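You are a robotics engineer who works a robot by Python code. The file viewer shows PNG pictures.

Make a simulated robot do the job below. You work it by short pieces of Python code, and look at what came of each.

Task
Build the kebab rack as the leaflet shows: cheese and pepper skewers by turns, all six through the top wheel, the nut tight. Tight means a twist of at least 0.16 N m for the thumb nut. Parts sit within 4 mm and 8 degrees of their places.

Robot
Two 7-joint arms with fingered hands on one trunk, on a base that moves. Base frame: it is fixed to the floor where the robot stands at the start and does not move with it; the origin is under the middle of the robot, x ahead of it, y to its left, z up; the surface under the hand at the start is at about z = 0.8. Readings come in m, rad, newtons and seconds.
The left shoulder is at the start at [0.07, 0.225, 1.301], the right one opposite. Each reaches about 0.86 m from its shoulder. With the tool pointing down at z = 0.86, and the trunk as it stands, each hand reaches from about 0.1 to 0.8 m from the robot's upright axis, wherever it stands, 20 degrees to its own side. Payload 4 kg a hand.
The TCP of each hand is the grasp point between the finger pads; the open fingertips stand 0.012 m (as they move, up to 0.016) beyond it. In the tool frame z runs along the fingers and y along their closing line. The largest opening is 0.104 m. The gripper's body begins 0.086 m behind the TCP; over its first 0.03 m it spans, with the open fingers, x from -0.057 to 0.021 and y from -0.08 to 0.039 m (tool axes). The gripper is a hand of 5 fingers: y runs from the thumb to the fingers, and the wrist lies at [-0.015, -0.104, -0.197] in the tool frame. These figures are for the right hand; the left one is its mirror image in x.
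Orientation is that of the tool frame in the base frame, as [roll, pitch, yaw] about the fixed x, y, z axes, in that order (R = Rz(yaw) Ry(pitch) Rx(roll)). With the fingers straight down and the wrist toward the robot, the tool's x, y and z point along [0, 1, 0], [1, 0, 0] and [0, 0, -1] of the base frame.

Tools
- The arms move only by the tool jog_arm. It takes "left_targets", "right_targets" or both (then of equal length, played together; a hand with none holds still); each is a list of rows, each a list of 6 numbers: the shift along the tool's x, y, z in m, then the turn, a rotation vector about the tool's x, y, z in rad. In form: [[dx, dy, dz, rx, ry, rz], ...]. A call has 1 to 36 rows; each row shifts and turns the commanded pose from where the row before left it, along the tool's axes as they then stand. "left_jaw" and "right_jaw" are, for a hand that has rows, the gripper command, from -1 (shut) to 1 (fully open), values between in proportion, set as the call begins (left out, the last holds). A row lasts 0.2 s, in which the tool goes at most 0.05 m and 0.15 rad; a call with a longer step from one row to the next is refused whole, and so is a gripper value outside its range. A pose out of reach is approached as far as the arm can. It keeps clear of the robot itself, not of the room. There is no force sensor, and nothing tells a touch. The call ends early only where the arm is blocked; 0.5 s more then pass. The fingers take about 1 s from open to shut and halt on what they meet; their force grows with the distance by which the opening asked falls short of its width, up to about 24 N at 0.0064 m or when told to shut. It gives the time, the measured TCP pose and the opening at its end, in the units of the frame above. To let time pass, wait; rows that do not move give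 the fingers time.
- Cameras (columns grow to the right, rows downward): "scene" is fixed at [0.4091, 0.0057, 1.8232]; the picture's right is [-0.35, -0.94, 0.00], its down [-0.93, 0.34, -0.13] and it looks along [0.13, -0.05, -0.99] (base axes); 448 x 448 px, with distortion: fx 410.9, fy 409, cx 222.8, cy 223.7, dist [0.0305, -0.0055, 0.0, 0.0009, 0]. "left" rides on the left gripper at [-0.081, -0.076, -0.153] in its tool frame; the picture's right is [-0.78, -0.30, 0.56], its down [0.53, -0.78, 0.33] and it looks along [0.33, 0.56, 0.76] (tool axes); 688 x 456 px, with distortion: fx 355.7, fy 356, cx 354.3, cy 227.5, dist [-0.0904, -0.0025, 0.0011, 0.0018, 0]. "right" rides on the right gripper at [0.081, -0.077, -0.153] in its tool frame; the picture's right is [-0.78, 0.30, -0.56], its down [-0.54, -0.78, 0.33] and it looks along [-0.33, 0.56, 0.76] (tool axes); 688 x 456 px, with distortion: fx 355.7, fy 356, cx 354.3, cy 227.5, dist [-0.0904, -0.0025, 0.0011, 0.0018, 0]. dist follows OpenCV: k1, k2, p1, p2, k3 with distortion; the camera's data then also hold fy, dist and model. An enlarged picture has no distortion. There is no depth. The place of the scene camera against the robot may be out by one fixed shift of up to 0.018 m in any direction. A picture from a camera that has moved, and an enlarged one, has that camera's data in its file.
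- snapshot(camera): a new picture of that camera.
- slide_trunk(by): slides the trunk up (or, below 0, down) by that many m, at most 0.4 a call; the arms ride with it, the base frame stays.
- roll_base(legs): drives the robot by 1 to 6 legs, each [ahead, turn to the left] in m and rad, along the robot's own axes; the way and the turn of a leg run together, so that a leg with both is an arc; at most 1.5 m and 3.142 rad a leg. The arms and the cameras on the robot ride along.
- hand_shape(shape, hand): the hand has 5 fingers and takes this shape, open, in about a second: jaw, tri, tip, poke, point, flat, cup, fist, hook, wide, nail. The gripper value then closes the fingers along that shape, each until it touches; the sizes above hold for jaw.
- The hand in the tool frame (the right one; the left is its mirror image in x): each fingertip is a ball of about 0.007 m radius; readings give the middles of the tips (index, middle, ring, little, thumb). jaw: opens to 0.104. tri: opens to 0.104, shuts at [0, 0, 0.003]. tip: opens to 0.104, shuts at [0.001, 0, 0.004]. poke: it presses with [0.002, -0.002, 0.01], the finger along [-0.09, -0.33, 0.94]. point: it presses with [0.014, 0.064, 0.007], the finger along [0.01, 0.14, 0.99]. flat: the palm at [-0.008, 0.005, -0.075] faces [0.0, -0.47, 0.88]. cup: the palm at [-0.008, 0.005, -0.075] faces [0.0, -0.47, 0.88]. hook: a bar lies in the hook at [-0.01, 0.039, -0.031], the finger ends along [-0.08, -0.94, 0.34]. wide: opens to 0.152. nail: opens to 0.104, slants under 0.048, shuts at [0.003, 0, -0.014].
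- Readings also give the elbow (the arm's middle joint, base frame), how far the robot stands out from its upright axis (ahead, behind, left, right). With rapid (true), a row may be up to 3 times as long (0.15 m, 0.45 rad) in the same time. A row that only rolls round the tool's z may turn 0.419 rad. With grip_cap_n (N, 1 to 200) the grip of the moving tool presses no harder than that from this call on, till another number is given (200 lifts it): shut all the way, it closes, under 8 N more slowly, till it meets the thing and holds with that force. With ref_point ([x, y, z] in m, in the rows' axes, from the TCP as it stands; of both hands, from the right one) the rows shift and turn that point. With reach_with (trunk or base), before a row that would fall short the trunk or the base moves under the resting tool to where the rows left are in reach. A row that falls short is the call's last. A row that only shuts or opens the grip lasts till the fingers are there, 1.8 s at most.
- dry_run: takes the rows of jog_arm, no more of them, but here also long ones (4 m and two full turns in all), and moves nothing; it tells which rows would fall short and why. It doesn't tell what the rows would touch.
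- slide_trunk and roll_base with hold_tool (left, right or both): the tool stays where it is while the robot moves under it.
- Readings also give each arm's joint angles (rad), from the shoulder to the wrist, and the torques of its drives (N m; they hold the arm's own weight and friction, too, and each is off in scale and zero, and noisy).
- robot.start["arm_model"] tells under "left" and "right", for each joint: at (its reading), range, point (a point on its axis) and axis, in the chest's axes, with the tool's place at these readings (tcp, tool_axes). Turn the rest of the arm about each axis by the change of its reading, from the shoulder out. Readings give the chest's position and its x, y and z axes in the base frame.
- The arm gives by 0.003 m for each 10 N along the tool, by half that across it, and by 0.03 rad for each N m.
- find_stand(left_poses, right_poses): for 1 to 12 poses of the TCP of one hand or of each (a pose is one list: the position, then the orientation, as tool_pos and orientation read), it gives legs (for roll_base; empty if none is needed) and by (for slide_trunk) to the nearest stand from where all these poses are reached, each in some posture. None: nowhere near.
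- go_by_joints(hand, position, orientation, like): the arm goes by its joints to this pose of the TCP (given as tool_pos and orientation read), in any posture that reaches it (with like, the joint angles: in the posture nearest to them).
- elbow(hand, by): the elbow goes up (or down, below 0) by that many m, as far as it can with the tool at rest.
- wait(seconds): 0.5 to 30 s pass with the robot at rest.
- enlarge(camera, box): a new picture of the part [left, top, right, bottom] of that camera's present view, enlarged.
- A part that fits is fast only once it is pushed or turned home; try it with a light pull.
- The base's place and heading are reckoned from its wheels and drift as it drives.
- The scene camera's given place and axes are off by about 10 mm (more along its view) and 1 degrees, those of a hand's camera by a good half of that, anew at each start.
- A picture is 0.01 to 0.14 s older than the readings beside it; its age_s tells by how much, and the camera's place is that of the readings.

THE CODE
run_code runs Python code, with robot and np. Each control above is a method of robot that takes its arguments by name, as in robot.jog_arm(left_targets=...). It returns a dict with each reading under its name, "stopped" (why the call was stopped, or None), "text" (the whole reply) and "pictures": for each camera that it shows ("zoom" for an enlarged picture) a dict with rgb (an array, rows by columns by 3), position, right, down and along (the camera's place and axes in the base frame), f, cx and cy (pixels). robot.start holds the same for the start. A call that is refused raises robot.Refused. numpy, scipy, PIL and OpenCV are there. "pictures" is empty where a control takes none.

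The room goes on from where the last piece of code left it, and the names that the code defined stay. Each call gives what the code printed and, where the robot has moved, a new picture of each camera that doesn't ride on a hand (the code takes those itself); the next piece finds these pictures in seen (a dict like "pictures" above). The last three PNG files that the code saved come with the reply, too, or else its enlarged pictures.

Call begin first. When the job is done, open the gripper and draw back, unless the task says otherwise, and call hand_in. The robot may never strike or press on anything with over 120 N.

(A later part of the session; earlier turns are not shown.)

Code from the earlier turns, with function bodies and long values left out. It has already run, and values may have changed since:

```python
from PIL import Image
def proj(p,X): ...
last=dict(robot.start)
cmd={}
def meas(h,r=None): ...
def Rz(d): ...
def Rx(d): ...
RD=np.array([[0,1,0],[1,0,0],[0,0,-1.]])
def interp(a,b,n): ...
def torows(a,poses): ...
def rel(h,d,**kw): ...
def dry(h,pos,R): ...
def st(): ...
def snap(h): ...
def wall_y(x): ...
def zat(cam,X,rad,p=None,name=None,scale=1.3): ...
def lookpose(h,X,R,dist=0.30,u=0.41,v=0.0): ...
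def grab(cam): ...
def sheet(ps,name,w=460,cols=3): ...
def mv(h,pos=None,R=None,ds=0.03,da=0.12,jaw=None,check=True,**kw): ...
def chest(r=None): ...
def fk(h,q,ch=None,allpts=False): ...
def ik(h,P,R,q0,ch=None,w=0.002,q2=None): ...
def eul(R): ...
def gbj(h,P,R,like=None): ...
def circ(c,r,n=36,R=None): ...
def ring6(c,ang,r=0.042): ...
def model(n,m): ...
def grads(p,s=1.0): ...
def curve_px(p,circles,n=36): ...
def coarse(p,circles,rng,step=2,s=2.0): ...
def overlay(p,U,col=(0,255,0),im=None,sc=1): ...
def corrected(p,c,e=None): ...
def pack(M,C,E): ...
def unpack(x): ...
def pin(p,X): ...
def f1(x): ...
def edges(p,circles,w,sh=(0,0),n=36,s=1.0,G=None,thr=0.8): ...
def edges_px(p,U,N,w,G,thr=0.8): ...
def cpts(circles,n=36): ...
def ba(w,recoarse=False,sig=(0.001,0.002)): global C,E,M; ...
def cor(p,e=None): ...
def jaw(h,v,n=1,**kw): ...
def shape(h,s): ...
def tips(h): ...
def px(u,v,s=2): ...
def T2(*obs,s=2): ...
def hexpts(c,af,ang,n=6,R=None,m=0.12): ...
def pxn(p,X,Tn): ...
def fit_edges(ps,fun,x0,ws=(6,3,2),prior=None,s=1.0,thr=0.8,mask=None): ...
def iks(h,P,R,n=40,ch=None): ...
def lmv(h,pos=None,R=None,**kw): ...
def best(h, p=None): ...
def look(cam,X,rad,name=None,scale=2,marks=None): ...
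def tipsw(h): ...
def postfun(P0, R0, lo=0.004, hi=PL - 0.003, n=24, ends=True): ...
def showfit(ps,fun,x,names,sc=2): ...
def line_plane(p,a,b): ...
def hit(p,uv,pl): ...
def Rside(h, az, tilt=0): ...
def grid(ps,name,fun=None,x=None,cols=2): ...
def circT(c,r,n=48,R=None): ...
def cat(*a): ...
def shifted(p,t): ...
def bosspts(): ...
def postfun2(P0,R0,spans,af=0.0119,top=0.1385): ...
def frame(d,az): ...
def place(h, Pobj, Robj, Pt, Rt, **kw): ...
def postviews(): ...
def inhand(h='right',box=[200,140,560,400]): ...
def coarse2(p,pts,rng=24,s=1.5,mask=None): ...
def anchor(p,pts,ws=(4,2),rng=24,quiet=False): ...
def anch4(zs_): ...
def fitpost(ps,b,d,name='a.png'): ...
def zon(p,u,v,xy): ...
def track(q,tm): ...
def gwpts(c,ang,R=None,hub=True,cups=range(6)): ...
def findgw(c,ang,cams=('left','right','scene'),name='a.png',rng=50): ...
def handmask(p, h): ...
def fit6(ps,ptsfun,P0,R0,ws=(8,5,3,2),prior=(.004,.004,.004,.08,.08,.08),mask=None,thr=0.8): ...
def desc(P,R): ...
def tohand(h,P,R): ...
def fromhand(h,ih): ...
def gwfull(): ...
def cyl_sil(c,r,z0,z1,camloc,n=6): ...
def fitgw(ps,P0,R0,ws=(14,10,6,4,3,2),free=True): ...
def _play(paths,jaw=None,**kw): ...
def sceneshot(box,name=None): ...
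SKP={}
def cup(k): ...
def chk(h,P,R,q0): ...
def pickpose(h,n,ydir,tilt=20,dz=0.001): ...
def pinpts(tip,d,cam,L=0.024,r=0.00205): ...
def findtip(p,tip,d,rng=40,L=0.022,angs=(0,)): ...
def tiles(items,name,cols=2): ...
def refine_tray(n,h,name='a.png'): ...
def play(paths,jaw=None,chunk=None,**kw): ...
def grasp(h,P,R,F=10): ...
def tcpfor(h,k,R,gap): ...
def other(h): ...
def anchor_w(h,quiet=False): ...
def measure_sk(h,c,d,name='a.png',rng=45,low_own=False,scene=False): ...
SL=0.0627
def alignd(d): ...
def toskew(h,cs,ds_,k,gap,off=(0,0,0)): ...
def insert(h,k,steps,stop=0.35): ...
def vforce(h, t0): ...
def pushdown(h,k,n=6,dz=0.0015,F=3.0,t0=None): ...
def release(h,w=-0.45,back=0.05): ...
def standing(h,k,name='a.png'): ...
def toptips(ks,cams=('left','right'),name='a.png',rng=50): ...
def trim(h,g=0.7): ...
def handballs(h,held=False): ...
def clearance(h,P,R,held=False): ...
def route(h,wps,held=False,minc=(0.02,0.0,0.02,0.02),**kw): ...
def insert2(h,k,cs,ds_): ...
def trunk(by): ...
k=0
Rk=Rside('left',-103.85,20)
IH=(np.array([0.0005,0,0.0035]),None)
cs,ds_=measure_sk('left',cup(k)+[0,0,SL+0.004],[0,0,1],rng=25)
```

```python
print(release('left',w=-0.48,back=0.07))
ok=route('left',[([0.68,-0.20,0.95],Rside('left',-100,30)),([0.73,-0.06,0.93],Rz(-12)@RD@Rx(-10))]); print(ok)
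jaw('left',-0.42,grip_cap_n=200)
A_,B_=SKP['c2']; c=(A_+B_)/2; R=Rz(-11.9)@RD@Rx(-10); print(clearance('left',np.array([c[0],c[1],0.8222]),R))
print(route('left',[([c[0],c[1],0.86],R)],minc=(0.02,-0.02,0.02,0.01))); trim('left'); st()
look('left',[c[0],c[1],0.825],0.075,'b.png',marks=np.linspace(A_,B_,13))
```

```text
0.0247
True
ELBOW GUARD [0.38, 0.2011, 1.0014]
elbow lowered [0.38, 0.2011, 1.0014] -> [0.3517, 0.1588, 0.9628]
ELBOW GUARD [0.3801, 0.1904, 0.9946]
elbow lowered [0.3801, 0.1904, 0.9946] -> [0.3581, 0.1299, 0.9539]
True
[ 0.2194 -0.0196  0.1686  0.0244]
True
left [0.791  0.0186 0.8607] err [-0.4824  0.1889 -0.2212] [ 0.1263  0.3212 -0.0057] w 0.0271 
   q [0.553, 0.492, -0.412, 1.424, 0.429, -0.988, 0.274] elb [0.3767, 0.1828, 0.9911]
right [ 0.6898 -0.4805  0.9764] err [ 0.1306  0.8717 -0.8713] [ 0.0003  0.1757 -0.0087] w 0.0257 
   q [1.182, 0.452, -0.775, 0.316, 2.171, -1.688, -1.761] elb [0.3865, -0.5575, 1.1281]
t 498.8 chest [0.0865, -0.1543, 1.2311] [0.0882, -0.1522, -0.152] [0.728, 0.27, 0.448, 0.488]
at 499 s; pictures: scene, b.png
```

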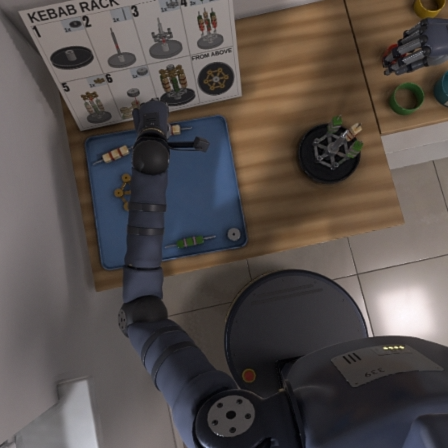

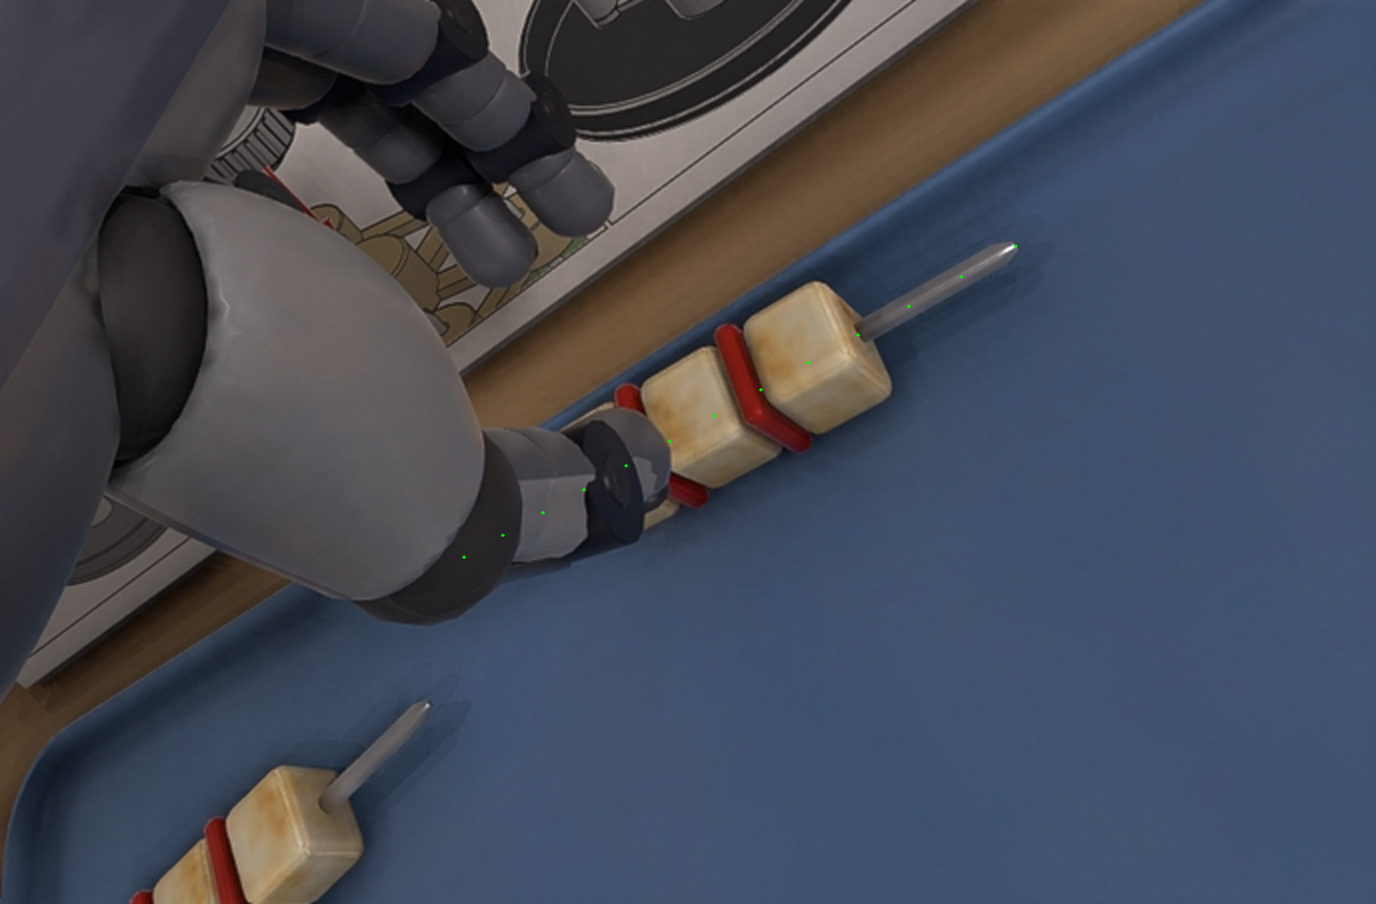

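```python
import inspect
st()
print(c,R,A_,B_)
print(SKP)
```

```text
left [0.791  0.0186 0.8607] err [-0.4824  0.1889 -0.2212] [ 0.1263  0.3212 -0.0057] w 0.0271 
   q [0.553, 0.492, -0.412, 1.424, 0.429, -0.988, 0.274] elb [0.3767, 0.1828, 0.9911]
right [ 0.6898 -0.4805  0.9764] err [ 0.1306  0.8717 -0.8713] [ 0.0003  0.1757 -0.0087] w 0.0257 
   q [1.182, 0.452, -0.775, 0.316, 2.171, -1.688, -1.761] elb [0.3865, -0.5575, 1.1281]
t 498.8 chest [0.0865, -0.1543, 1.2311] [0.0882, -0.1522, -0.152] [0.728, 0.27, 0.448, 0.488]
[0.7922 0.0185 0.8145] [[ 0.2062  0.9636  0.1699]
 [ 0.9785 -0.2031 -0.0358]
 [ 0.      0.1736 -0.9848]] [0.8051 0.0797 0.8145] [ 0.7793 -0.0427  0.8145]
{'c1': (array([0.7739, 0.2214, 0.8145]), array([0.7838, 0.0965, 0.8145])), 'c2': (array([0.8051, 0.0797, 0.8145]), array([ 0.7793, -0.0427,  0.8145])), 'g1': (array([0.7297, 0.0266, 0.815 ]), array([ 0.7349, -0.0986,  0.815 ])), 'c3': (array([ 0.6676, -0.054 ,  0.8145]), array([ 0.5436, -0.0431,  0.8145])), 'g2': (array([0.5159, 0.1194, 0.8145]), array([ 0.4994, -0.0048,  0.8145])), 'g3': (array([ 0.6561, -0.0419,  0.815 ]), array([0.5419, 0.0096, 0.815 ]))}
at 499 s; pictures: none, as the robot has not moved
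```

```python
jaw('left',-0.38,grip_cap_n=200); print(last['left_width']); print(tipsw('left'))
p1=look('left',c,0.09); p2=look('scene',c,0.12)
Image.fromarray(overlay(p1,proj(p1,[A_,B_,c]),sc=2)).save('a.png')
Image.fromarray(overlay(p2,proj(p2,[A_,B_,c]),sc=2)).save('b.png')
```

```text
0.0297
[[0.8127 0.0052 0.8588]
 [0.8157 0.0232 0.8595]
 [0.7812 0.0465 0.9137]
 [0.7806 0.0579 0.9198]
 [0.769  0.0236 0.853 ]]
at 499 s; pictures: scene, a.png, b.png
```

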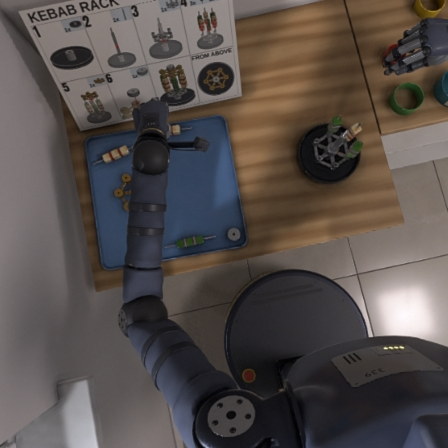

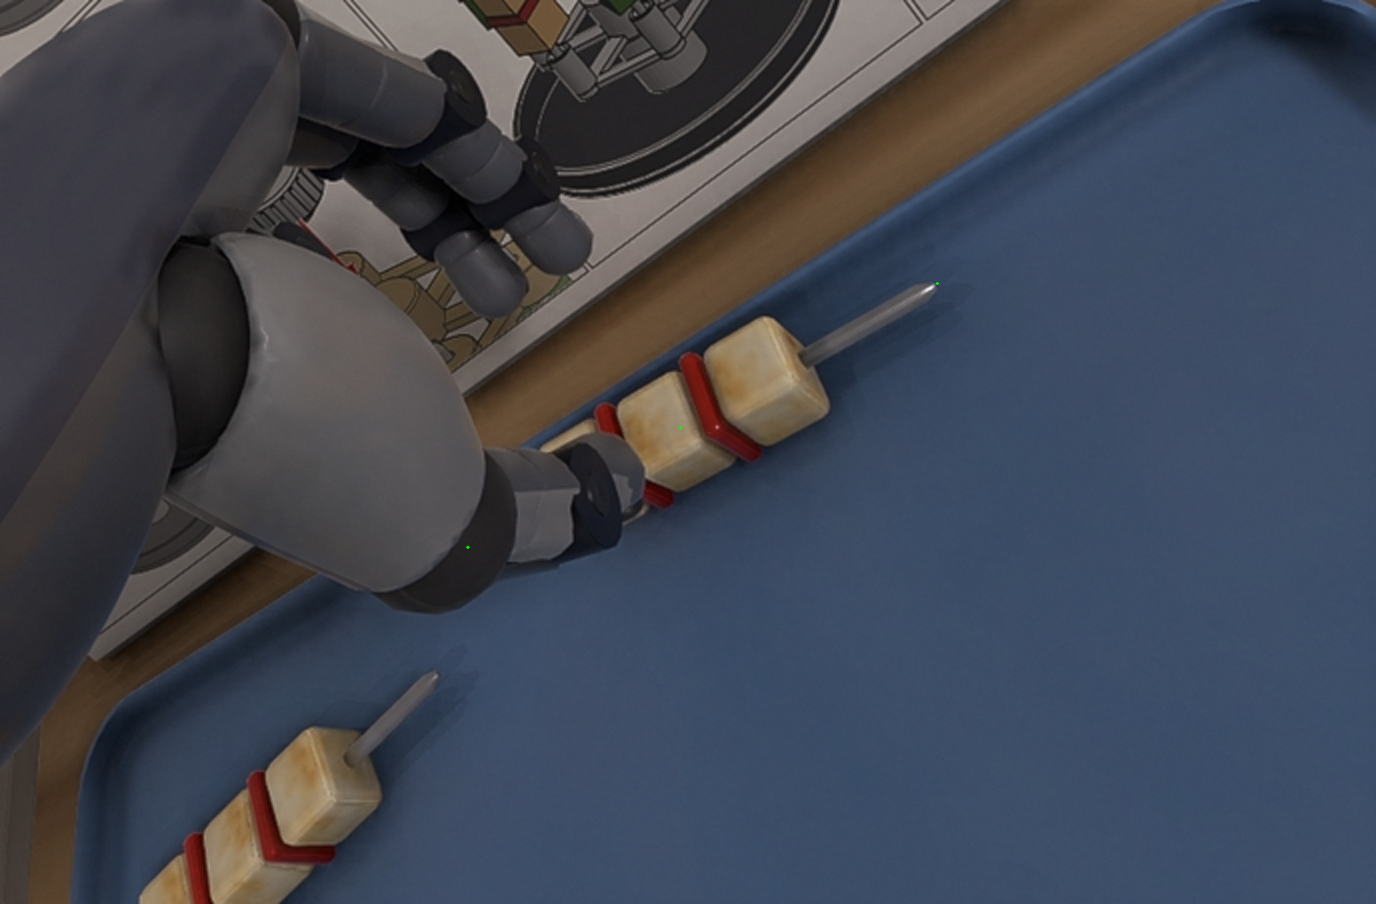

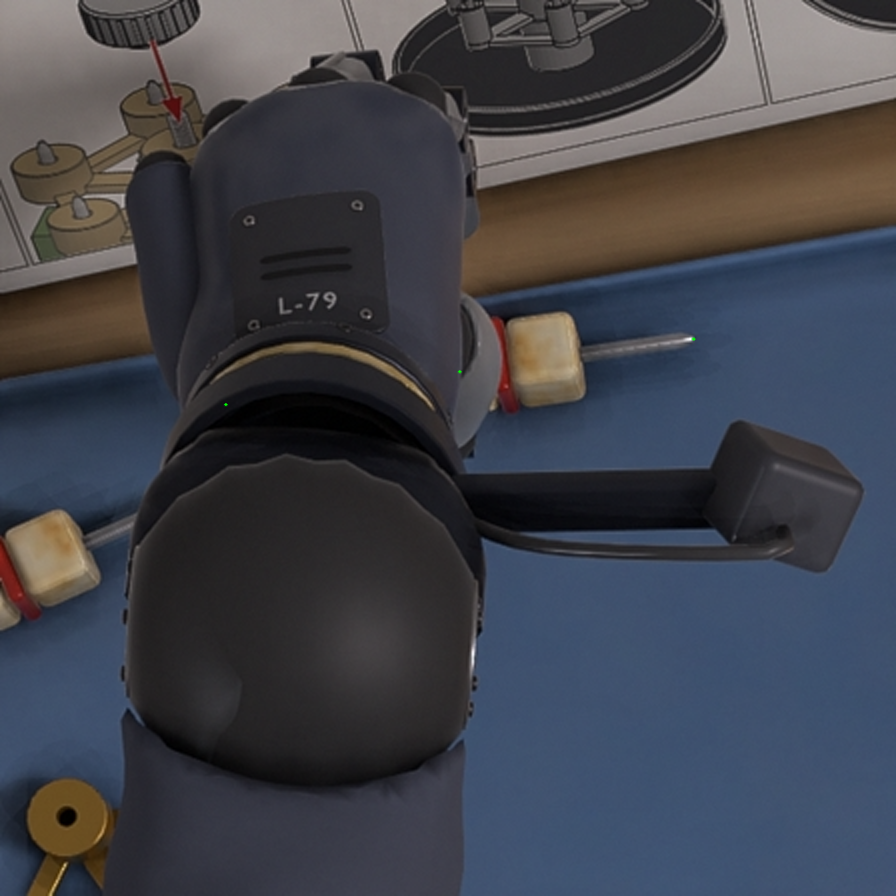

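```python
h='left'
t0=last['left_joint torques']
lmv(h,np.array([0.791,0.0186,0.829]),R,ds=0.01); print(vforce(h,t0)); t0=last['left_joint torques']
lmv(h,np.array([0.791,0.0186,0.8228]),R,ds=0.003); print(vforce(h,t0),meas(h)[0])
a=inhand(h,[200,170,500,400])
jaw(h,-1,grip_cap_n=4); print(last['left_width'],tipsw(h)[[0,1,4]])
b=inhand(h,[200,170,500,400])
grid([a,b],'a.png')
```

```text
[ 1.1294 -0.0798 -0.3512]
[-3.7532  1.0165  3.3501] [0.7927 0.0198 0.8223]
0.0195 [[0.8043 0.0077 0.8209]
 [0.8103 0.0247 0.8223]
 [0.7777 0.0222 0.8182]]
at 503 s; pictures: scene, a.png
```

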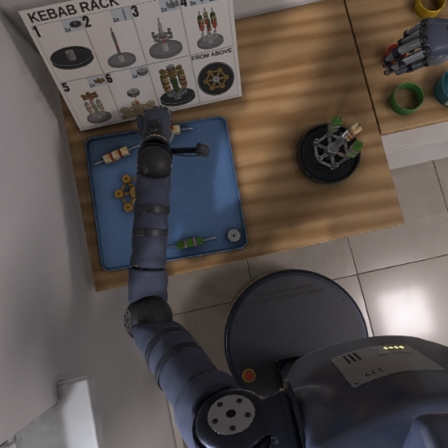

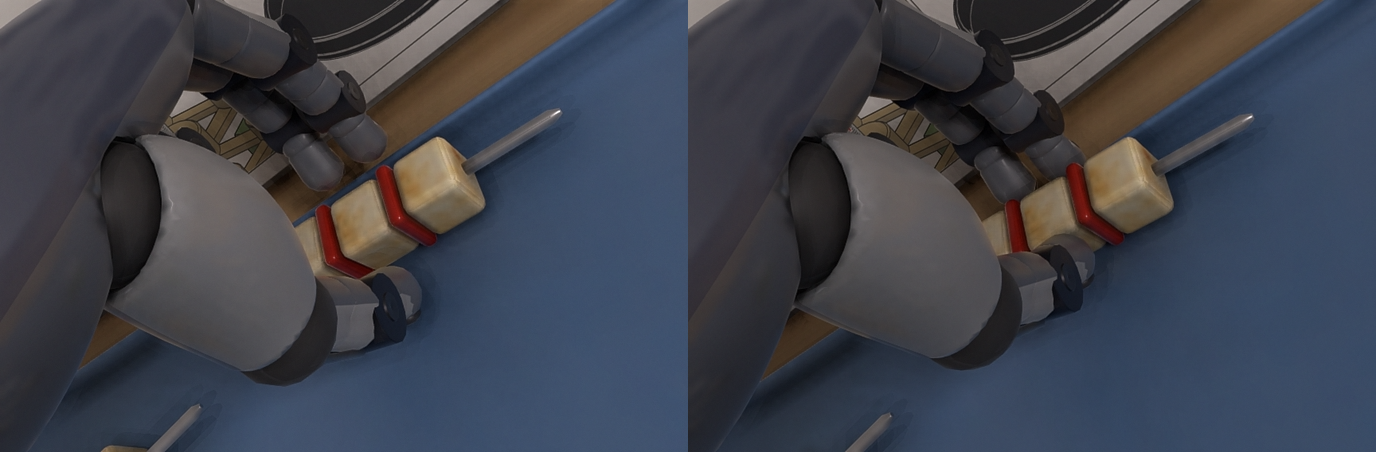

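```python
dv=-Rz(-11.9)[:,0]*0.030
rel(h,dv,ds=0.004); print(last['left_width'])
a=inhand(h,[200,170,500,400])
jaw(h,-0.4,grip_cap_n=200); rel(h,[0,0,0.04],ds=0.01)
b=inhand(h,[200,170,500,400])
grid([a,b],'b.png')
SKP['c2']=(A_+dv,B_+dv)
P,R2=pickpose('left','c2',0); print(P)
p1=look('left',c+dv,0.09)
Image.fromarray(overlay(p1,proj(p1,list(SKP['c2'])),sc=2)).save('a.png')
```

```text
0.0161
ELBOW GUARD [0.3509, 0.1957, 0.9783]
[0.7626 0.0236 0.8191]
at 507 s; pictures: scene, b.png, a.png
```

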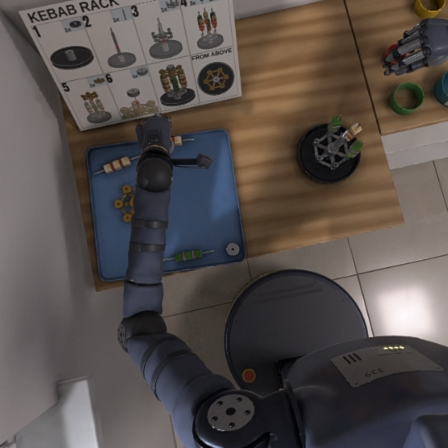

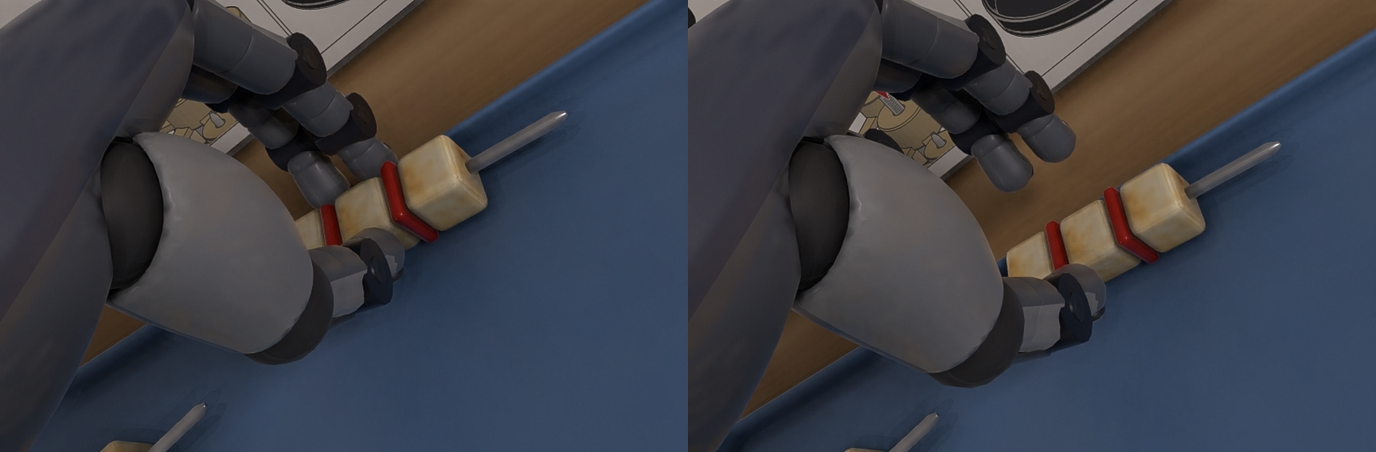

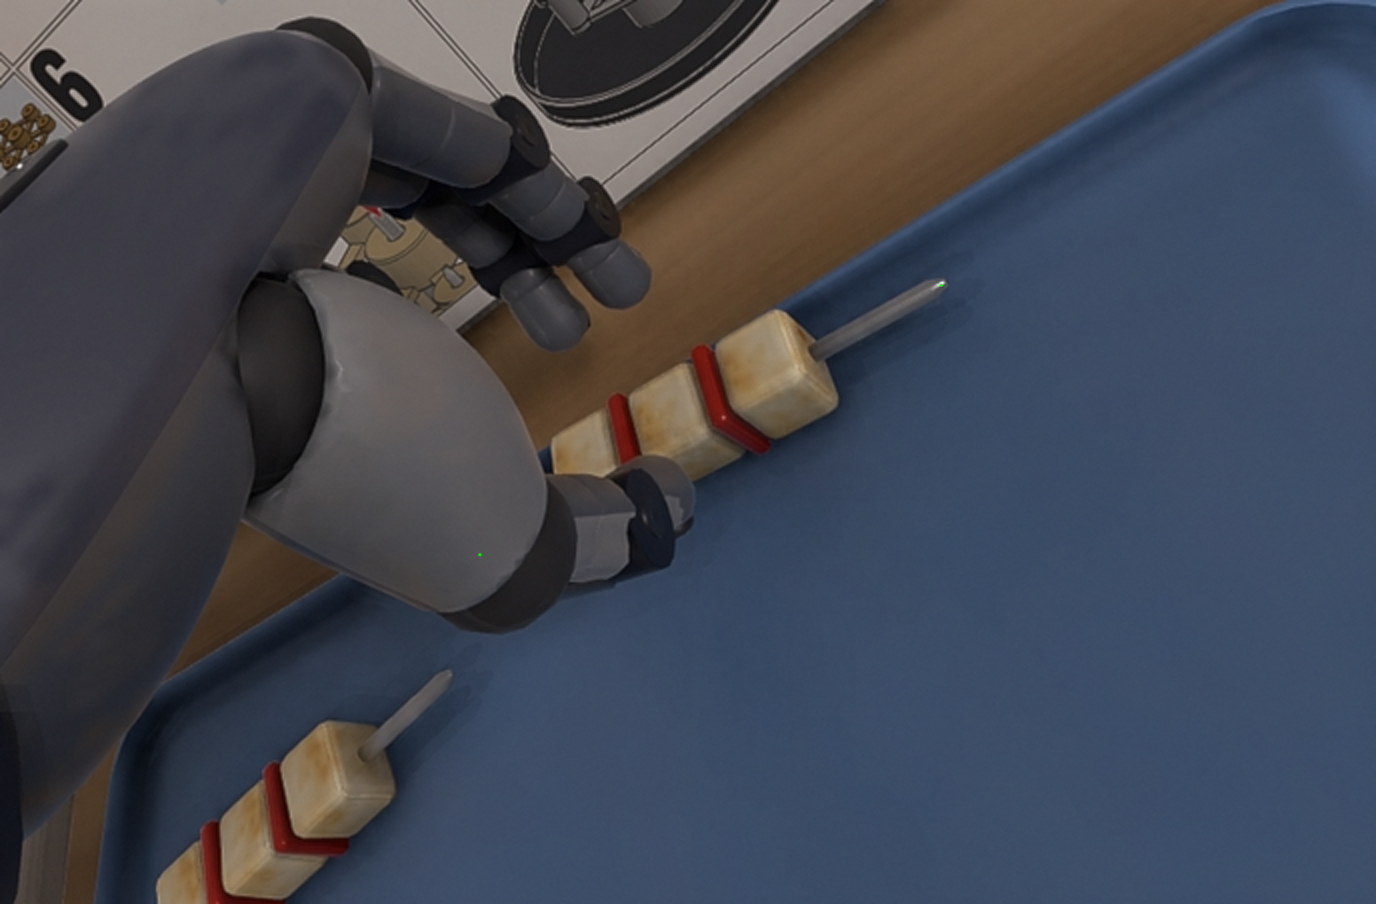

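```python
st()
ok=lmv('left',np.array([0.70,-0.10,0.93]),Rz(-20)@RD@Rx(-10)); print(ok); st()
p=look('scene',[0.62,0.07,0.81],0.26,'a.png',scale=2)
for n in ('c1','g2'): SKP[n]=(SKP[n][0]+dv,SKP[n][1]+dv)
for n,nm in (('c2','b.png'),('c1','c.png')):
    o=refine_tray(n,'scene',nm); print(n,o)
```

```text
left [0.762  0.0254 0.8418] err [ 0.3553  0.6139 -1.    ] [ 0.1588  0.1972 -0.0629] w 0.0304 
   q [0.445, 0.522, -0.391, 1.522, 0.403, -0.974, 0.307] elb [0.3509, 0.1957, 0.9783]
right [ 0.6892 -0.481   0.9761] err [-0.4694  0.3717 -1.1713] [ 0.0003  0.1757 -0.0087] w 0.0257 
   q [1.176, 0.457, -0.773, 0.328, 2.171, -1.684, -1.758] elb [0.384, -0.5597, 1.127]
t 507.4 chest [0.0868, -0.1541, 1.2311] [0.0882, -0.1522, -0.152] [0.706, 0.27, 0.458, 0.488]
True
left [ 0.7005 -0.0997  0.9288] err [ 0.5  0.3 -1.2] [ 0.3954 -0.0863  0.0729] w 0.0303 
   q [0.52, 0.396, -0.501, 1.84, 0.314, -1.318, 0.4] elb [0.372, 0.1526, 0.9702]
right [ 0.6893 -0.481   0.976 ] err [-0.3694  0.3717 -1.2713] [ 0.0003  0.1757 -0.0087] w 0.0257 
   q [1.176, 0.456, -0.773, 0.328, 2.171, -1.684, -1.758] elb [0.3824, -0.56, 1.1257]
t 509.9 chest [0.086, -0.1532, 1.2308] [0.0882, -0.1522, -0.152] [0.706, 0.27, 0.418, 0.488]
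[ 3.6404 -1.1521  0.    ] 4.0
[-0.2719 -0.428   0.    ] 4.0
len 0.12518031373733374
c2 [array([0.7794, 0.0847, 0.815 ]), array([ 0.7497, -0.0369,  0.815 ])]
[ 4.4028 -0.3866  0.    ] 4.0
[ 0.2225 -0.6956  0.    ] 4.0
len 0.1253304962175055
c1 [array([0.749 , 0.2272, 0.815 ]), array([0.7547, 0.102 , 0.815 ])]
at 510 s; pictures: scene, a.png, b.png, c.png
```

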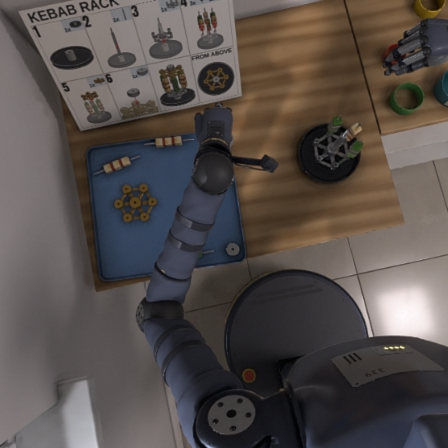

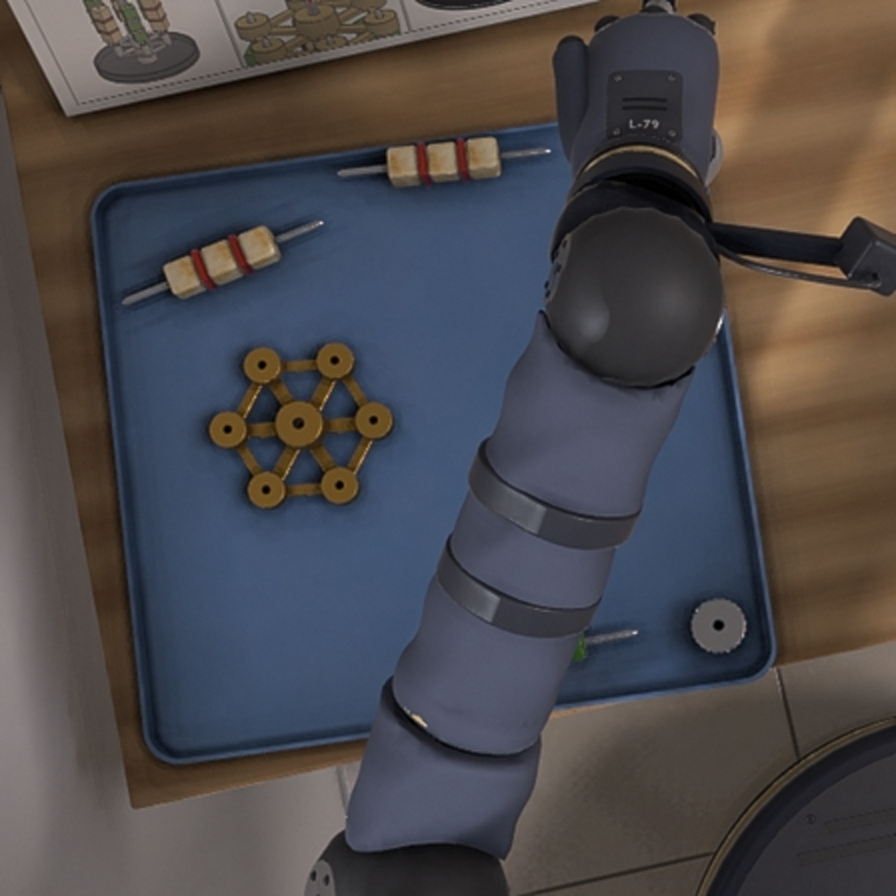

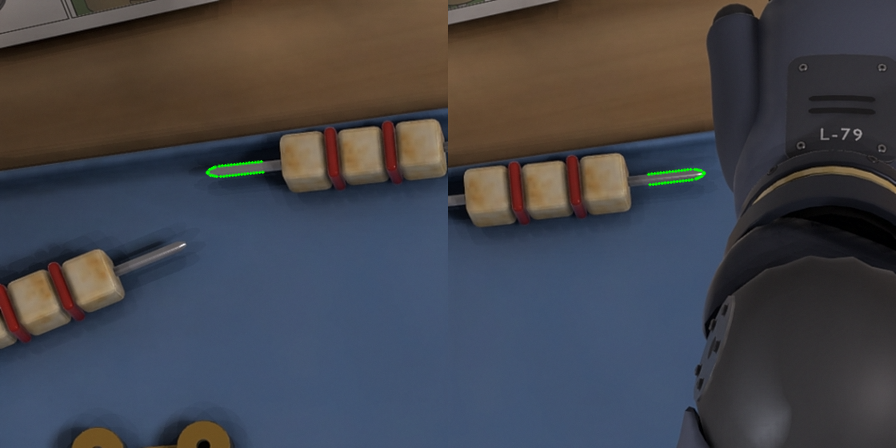

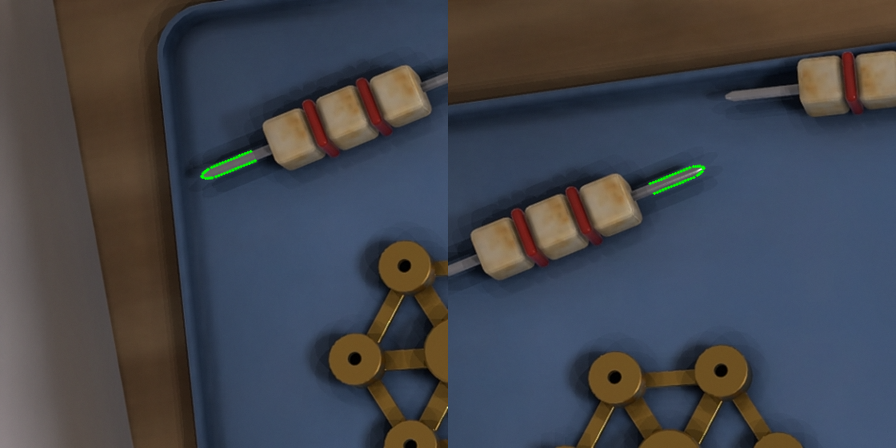

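```python
SKP['c2']=(np.array([0.7794,0.0847,0.815]),np.array([0.7497,-0.0369,0.815]))
SKP['c1']=(np.array([0.749,0.2272,0.815]),np.array([0.7547,0.102,0.815]))
c=(SKP['c2'][0]+SKP['c2'][1])/2; nn=Rz(-13.7)[:,0]; R=Rz(-13.7)@RD@Rx(-5)
jaw(h,0.15,grip_cap_n=200); T_=tips(h); print(last['left_width'],T_[[0,1,4]]*1000)
fm=(T_[0]+T_[1])/2
P=c+nn*0.023-R@fm; P[2]=0.8245-min((R@T_[0])[2],(R@T_[1])[2]); print(P,[P+R@T_[i] for i in (0,1,4)])
print(lmv(h,P+[0,0,0.06],R)); print(lmv(h,P+[0,0,0.012],R,ds=0.015)); trim(h); lmv(h,P+[0,0,0.012],R)
print(tipsw(h)[[0,1,4]]); st()
p1=look('left',c,0.09); Image.fromarray(overlay(p1,proj(p1,list(SKP['c2'])),sc=2)).save('a.png')
```

```text
0.0584 [[ -9.   36.7   4. ]
 [  7.8  36.8   3.7]
 [  0.8 -37.7   3.6]]
[0.7511 0.0278 0.8253] [array([0.7849, 0.0103, 0.8245]), array([0.7889, 0.0266, 0.8248]), array([0.7151, 0.0374, 0.8184])]
ELBOW GUARD [0.3703, 0.2031, 0.992]
elbow lowered [0.3703, 0.2031, 0.992] -> [0.3577, 0.1308, 0.9547]
True
True
[[0.7849 0.0097 0.8353]
 [0.789  0.026  0.8357]
 [0.7146 0.0364 0.8302]]
left [0.7512 0.0272 0.8364] err [ 0.0568 -0.5858 -0.8862] [ 0.5918  0.2489 -0.0949] w 0.0585 
   q [0.405, 0.284, -0.089, 1.506, 0.323, -1.161, -0.026] elb [0.3457, 0.1285, 0.9458]
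right [ 0.6894 -0.4811  0.9759] err [-0.2694  0.2717 -1.3713] [ 0.0003  0.1757 -0.0087] w 0.0257 
   q [1.178, 0.456, -0.773, 0.325, 2.171, -1.684, -1.759] elb [0.3834, -0.5558, 1.1276]
t 516.5 chest [0.0859, -0.1526, 1.2316] [0.0882, -0.1522, -0.152] [0.706, 0.27, 0.376, 0.488]
at 516 s; pictures: scene, a.png
```

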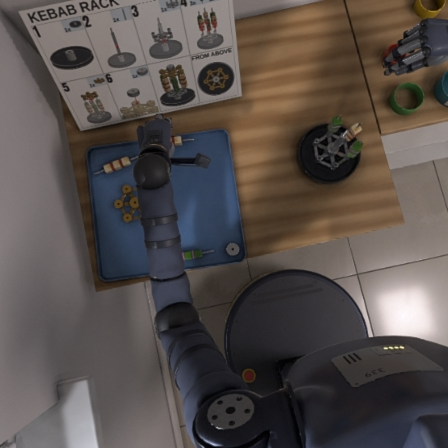

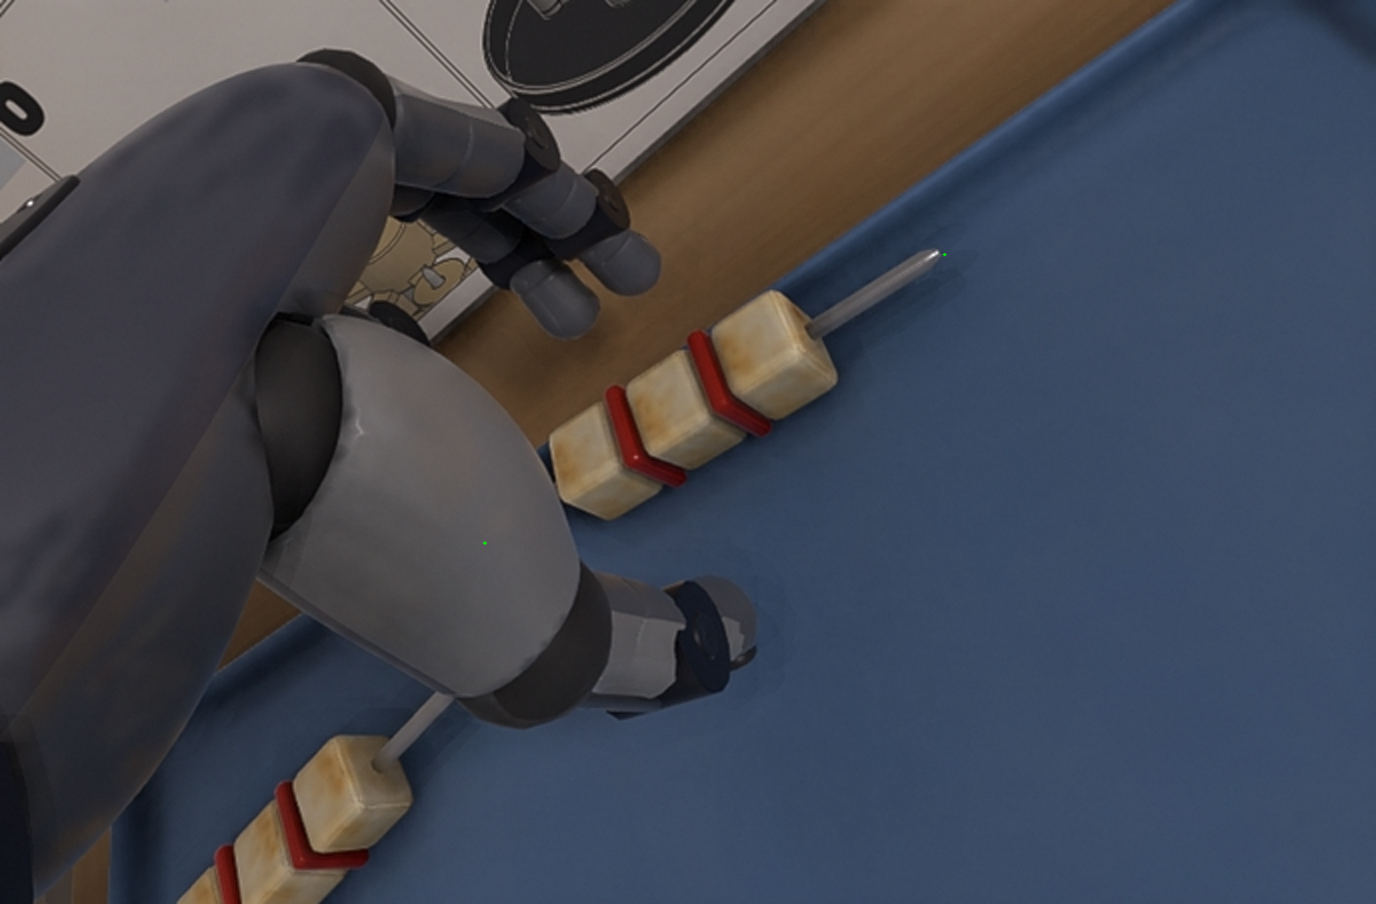

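```python
t0=last['left_joint torques']
rel(h,[0,0,-0.0112],ds=0.003); print(vforce(h,t0).round(1),tipsw(h)[[0,1,4]])
box=[200,170,500,400]
a=inhand(h,box); t0=last['left_joint torques']
rel(h,-nn*0.008,ds=0.002); print(vforce(h,t0).round(1),tipsw(h)[[0,1,4]]); b=inhand(h,box)
rel(h,-nn*0.006,ds=0.002); print(vforce(h,t0).round(1),tipsw(h)[[0,1,4]]); b2=inhand(h,box)
grid([a,b],'a.png'); grid([b2],'b.png')
```

```text
[-1.2  0.4  0.7] [[0.7851 0.0104 0.8246]
 [0.7892 0.0267 0.825 ]
 [0.7148 0.0371 0.8195]]
[ 0.2 -0.6 -0.2] [[0.7781 0.0126 0.8242]
 [0.7822 0.0289 0.8246]
 [0.7078 0.0393 0.8191]]
[ 1.1 -0.5 -0.2] [[0.7715 0.0142 0.8253]
 [0.7756 0.0305 0.8257]
 [0.7012 0.0409 0.8202]]
at 520 s; pictures: scene, a.png, b.png
```

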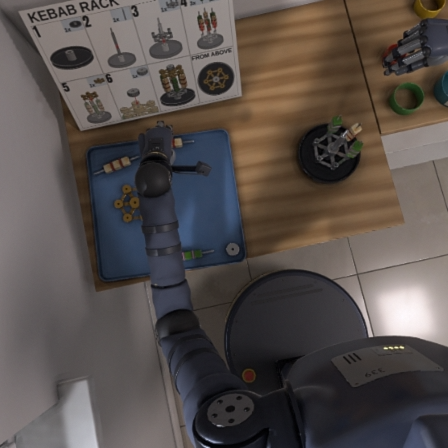

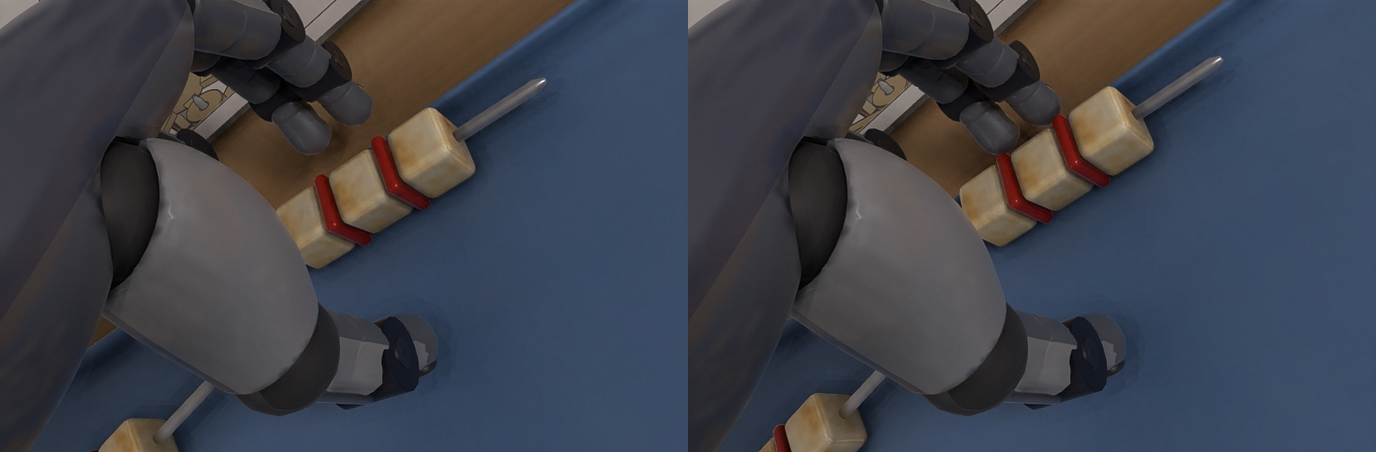

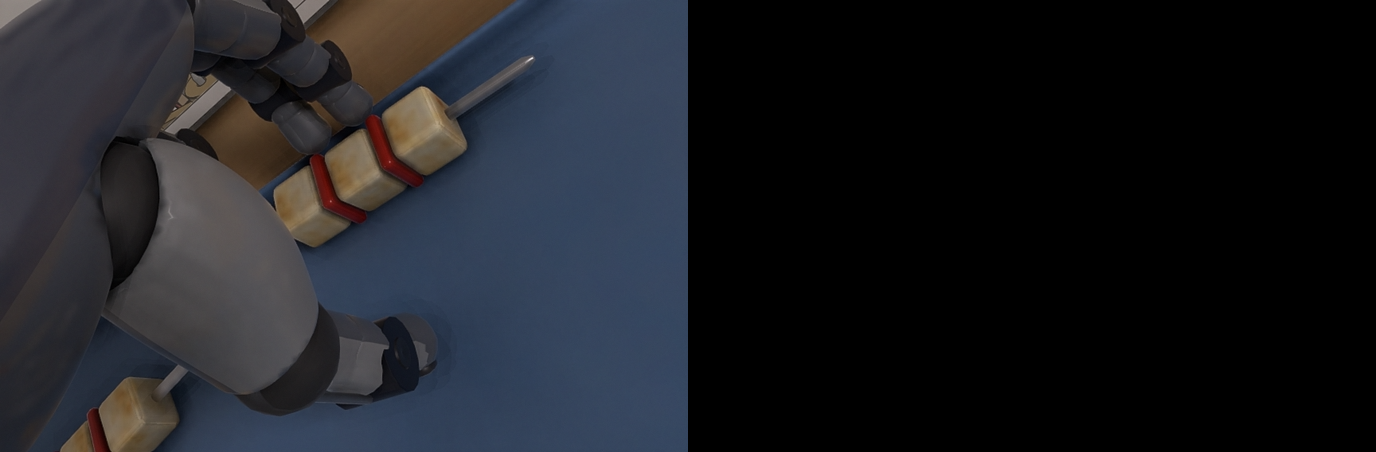

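```python
rel(h,-nn*0.007+[0,0,-0.001],ds=0.002); print(vforce(h,t0).round(1),tipsw(h)[[0,1,4]]); a=inhand(h,box)
rel(h,-nn*0.019+[0,0,-0.002],ds=0.003); print(vforce(h,t0).round(1),tipsw(h)[[0,1,4]]); b=inhand(h,box)
rel(h,nn*0.004,ds=0.003); lmv(h,cmd[h][0]+[0,0,0.04],ds=0.012)
grid([a,b],'b.png')
SKP['c2']=tuple(x-nn*0.033 for x in SKP['c2'])
lmv('left',np.array([0.68,-0.11,0.93]),Rz(-20)@RD@Rx(-10))
o=refine_tray('c2','scene','a.png'); print(o)
```

```text
[ 0.9 -0.3  0.3] [[0.7647 0.0156 0.8242]
 [0.7688 0.0319 0.8246]
 [0.6944 0.0423 0.8191]]
[-0.1 -0.5  1.1] [[0.7472 0.021  0.822 ]
 [0.7513 0.0373 0.8224]
 [0.6769 0.0477 0.8169]]
[-0.512  -0.2558  0.    ] 4.0
[ 1.6513 -0.7934  0.    ] 3.96
len 0.1252033181029632
[array([0.7468, 0.0923, 0.815 ]), array([ 0.7193, -0.0299,  0.815 ])]
at 527 s; pictures: scene, b.png, a.png
```

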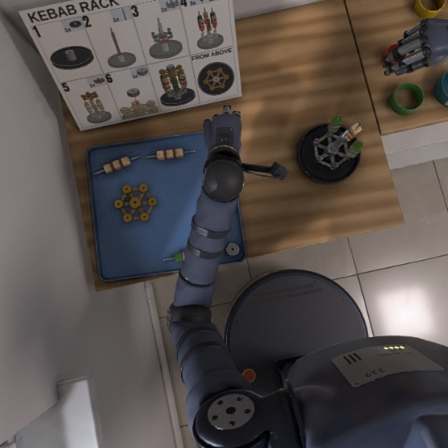

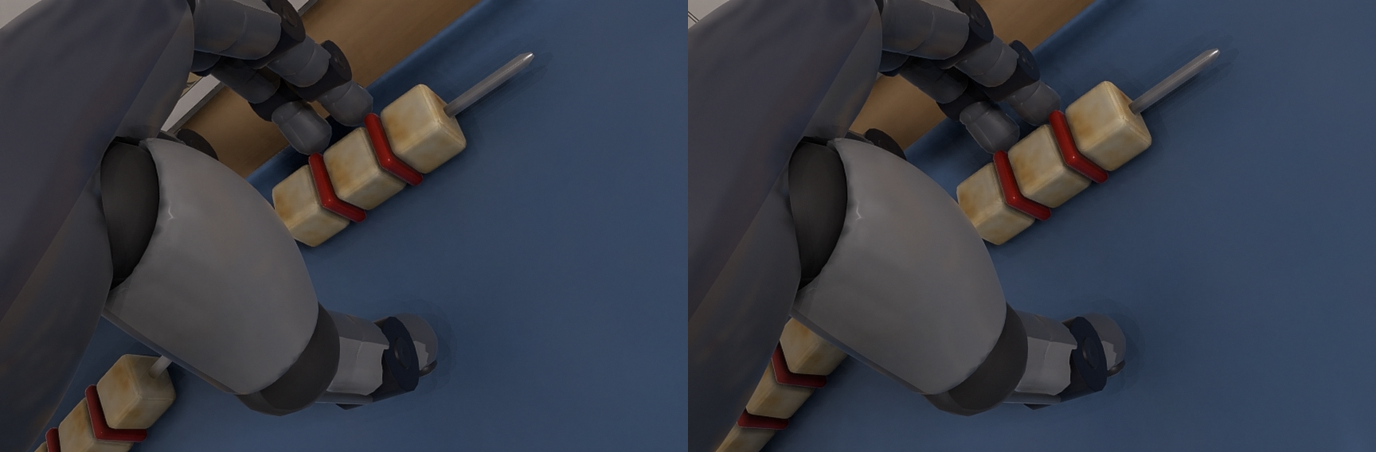

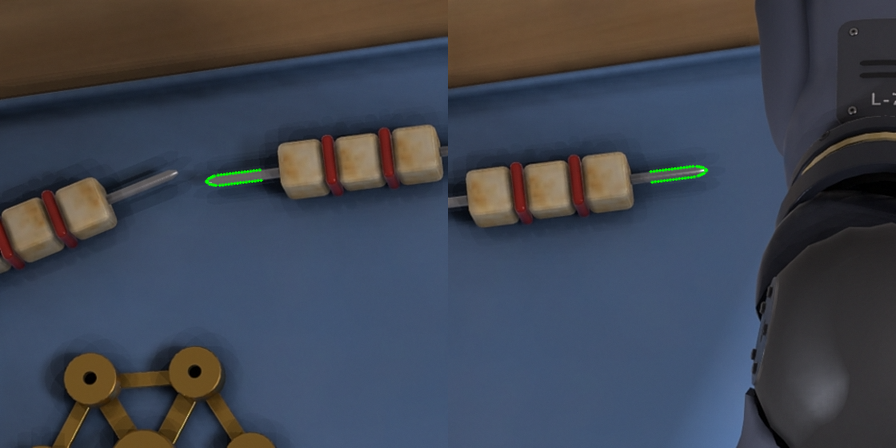

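```python
SKP['c2']=tuple(o)
P,R=pickpose('left','c2',0); print(P,R)
jaw(h,-0.38,grip_cap_n=200); print(last['left_width'])
print(route(h,[(P+[0,0,0.04],R)])); trim(h); lmv(h,P+[0,0,0.03],R); st()
p1=look('left',P,0.09); Image.fromarray(overlay(p1,proj(p1,list(SKP['c2'])),sc=2)).save('a.png')
print(IH)
```

```text
[0.7328 0.0301 0.8191] [[ 0.2067  0.9755  0.0752]
 [ 0.9167 -0.2199  0.3336]
 [ 0.342   0.     -0.9397]]
0.0307
True
left [0.7341 0.0292 0.8486] err [ 1.2897 -0.89   -0.501 ] [ 0.1151  0.0067 -0.0484] w 0.0314 
   q [0.459, 0.36, -0.382, 1.593, 0.028, -1.34, 0.171] elb [0.3559, 0.1455, 0.9601]
right [ 0.6893 -0.4809  0.976 ] err [-0.3694  0.4717 -1.2713] [ 0.0003  0.1757 -0.0087] w 0.0257 
   q [1.176, 0.456, -0.773, 0.326, 2.171, -1.684, -1.759] elb [0.3828, -0.5591, 1.1275]
t 531.6 chest [0.0855, -0.1526, 1.231] [0.0882, -0.1522, -0.152] [0.706, 0.27, 0.407, 0.488]
(array([0.0005, 0.    , 0.0035]), None)
at 532 s; pictures: scene, a.png
```

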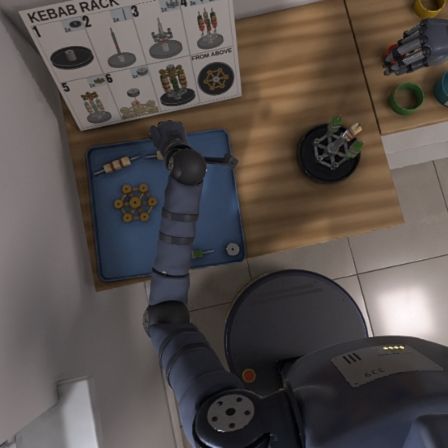

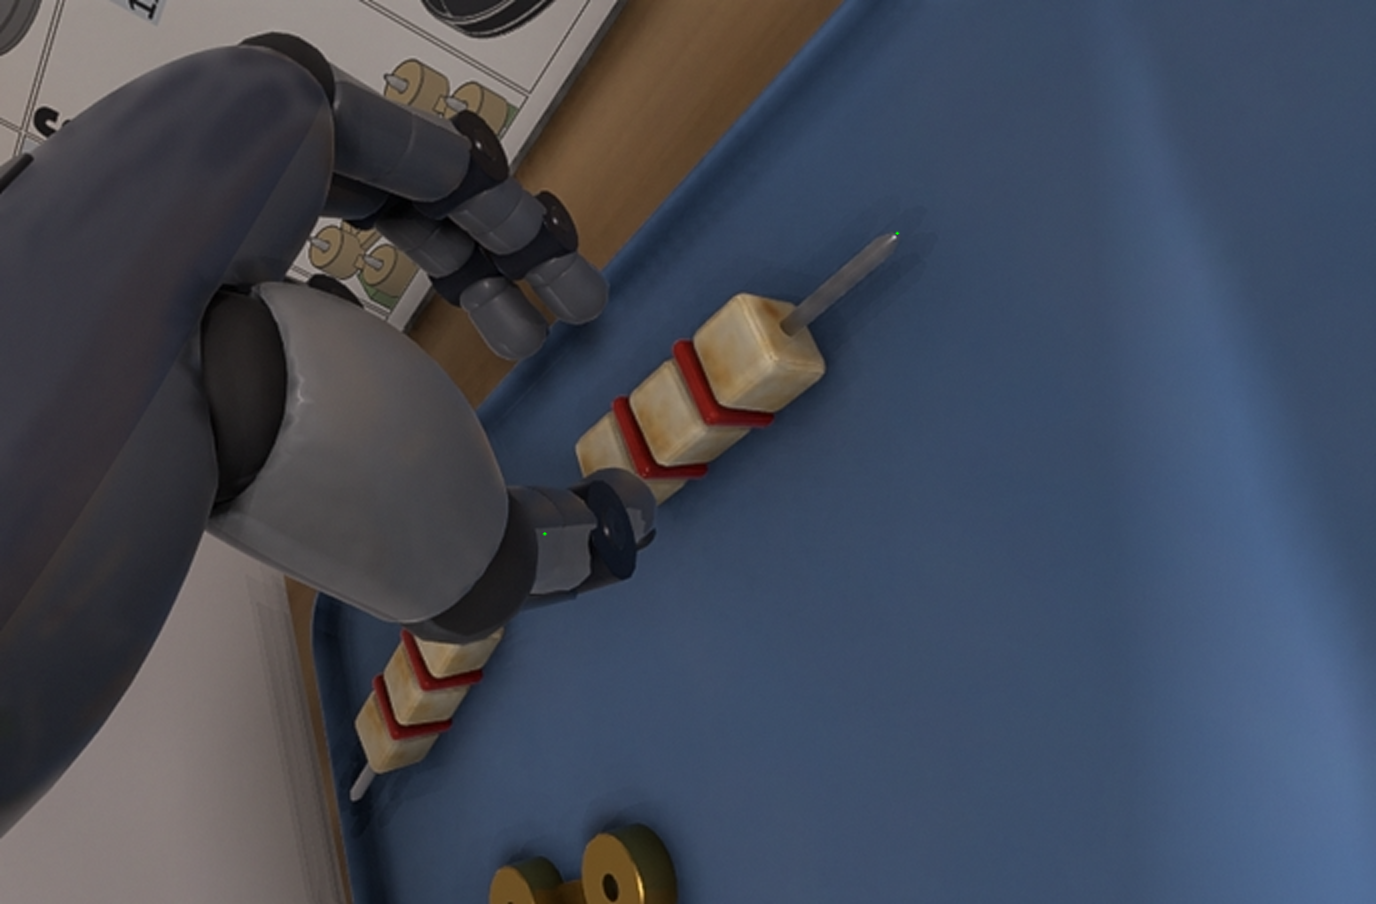

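```python
trim(h); grasp(h,P,R)
```

```text
True [0.0001 0.0001 0.0018] [12.71, 3.13, 3.78, 6.55, -0.43, 0.63, 0.22]
0.0141 [ -9.1  12.3   5.8   8.5  14.2   3.8   1.  -17.3   2.8]
0.0135 [ -9.1  12.3   5.8   7.8  12.7   4.9  -0.4 -17.4   3.3]
0.013 [ -9.1  12.3   5.8   7.8  12.7   4.9  -0.4 -17.4   3.3]
at 538 s; pictures: scene, a.png
```

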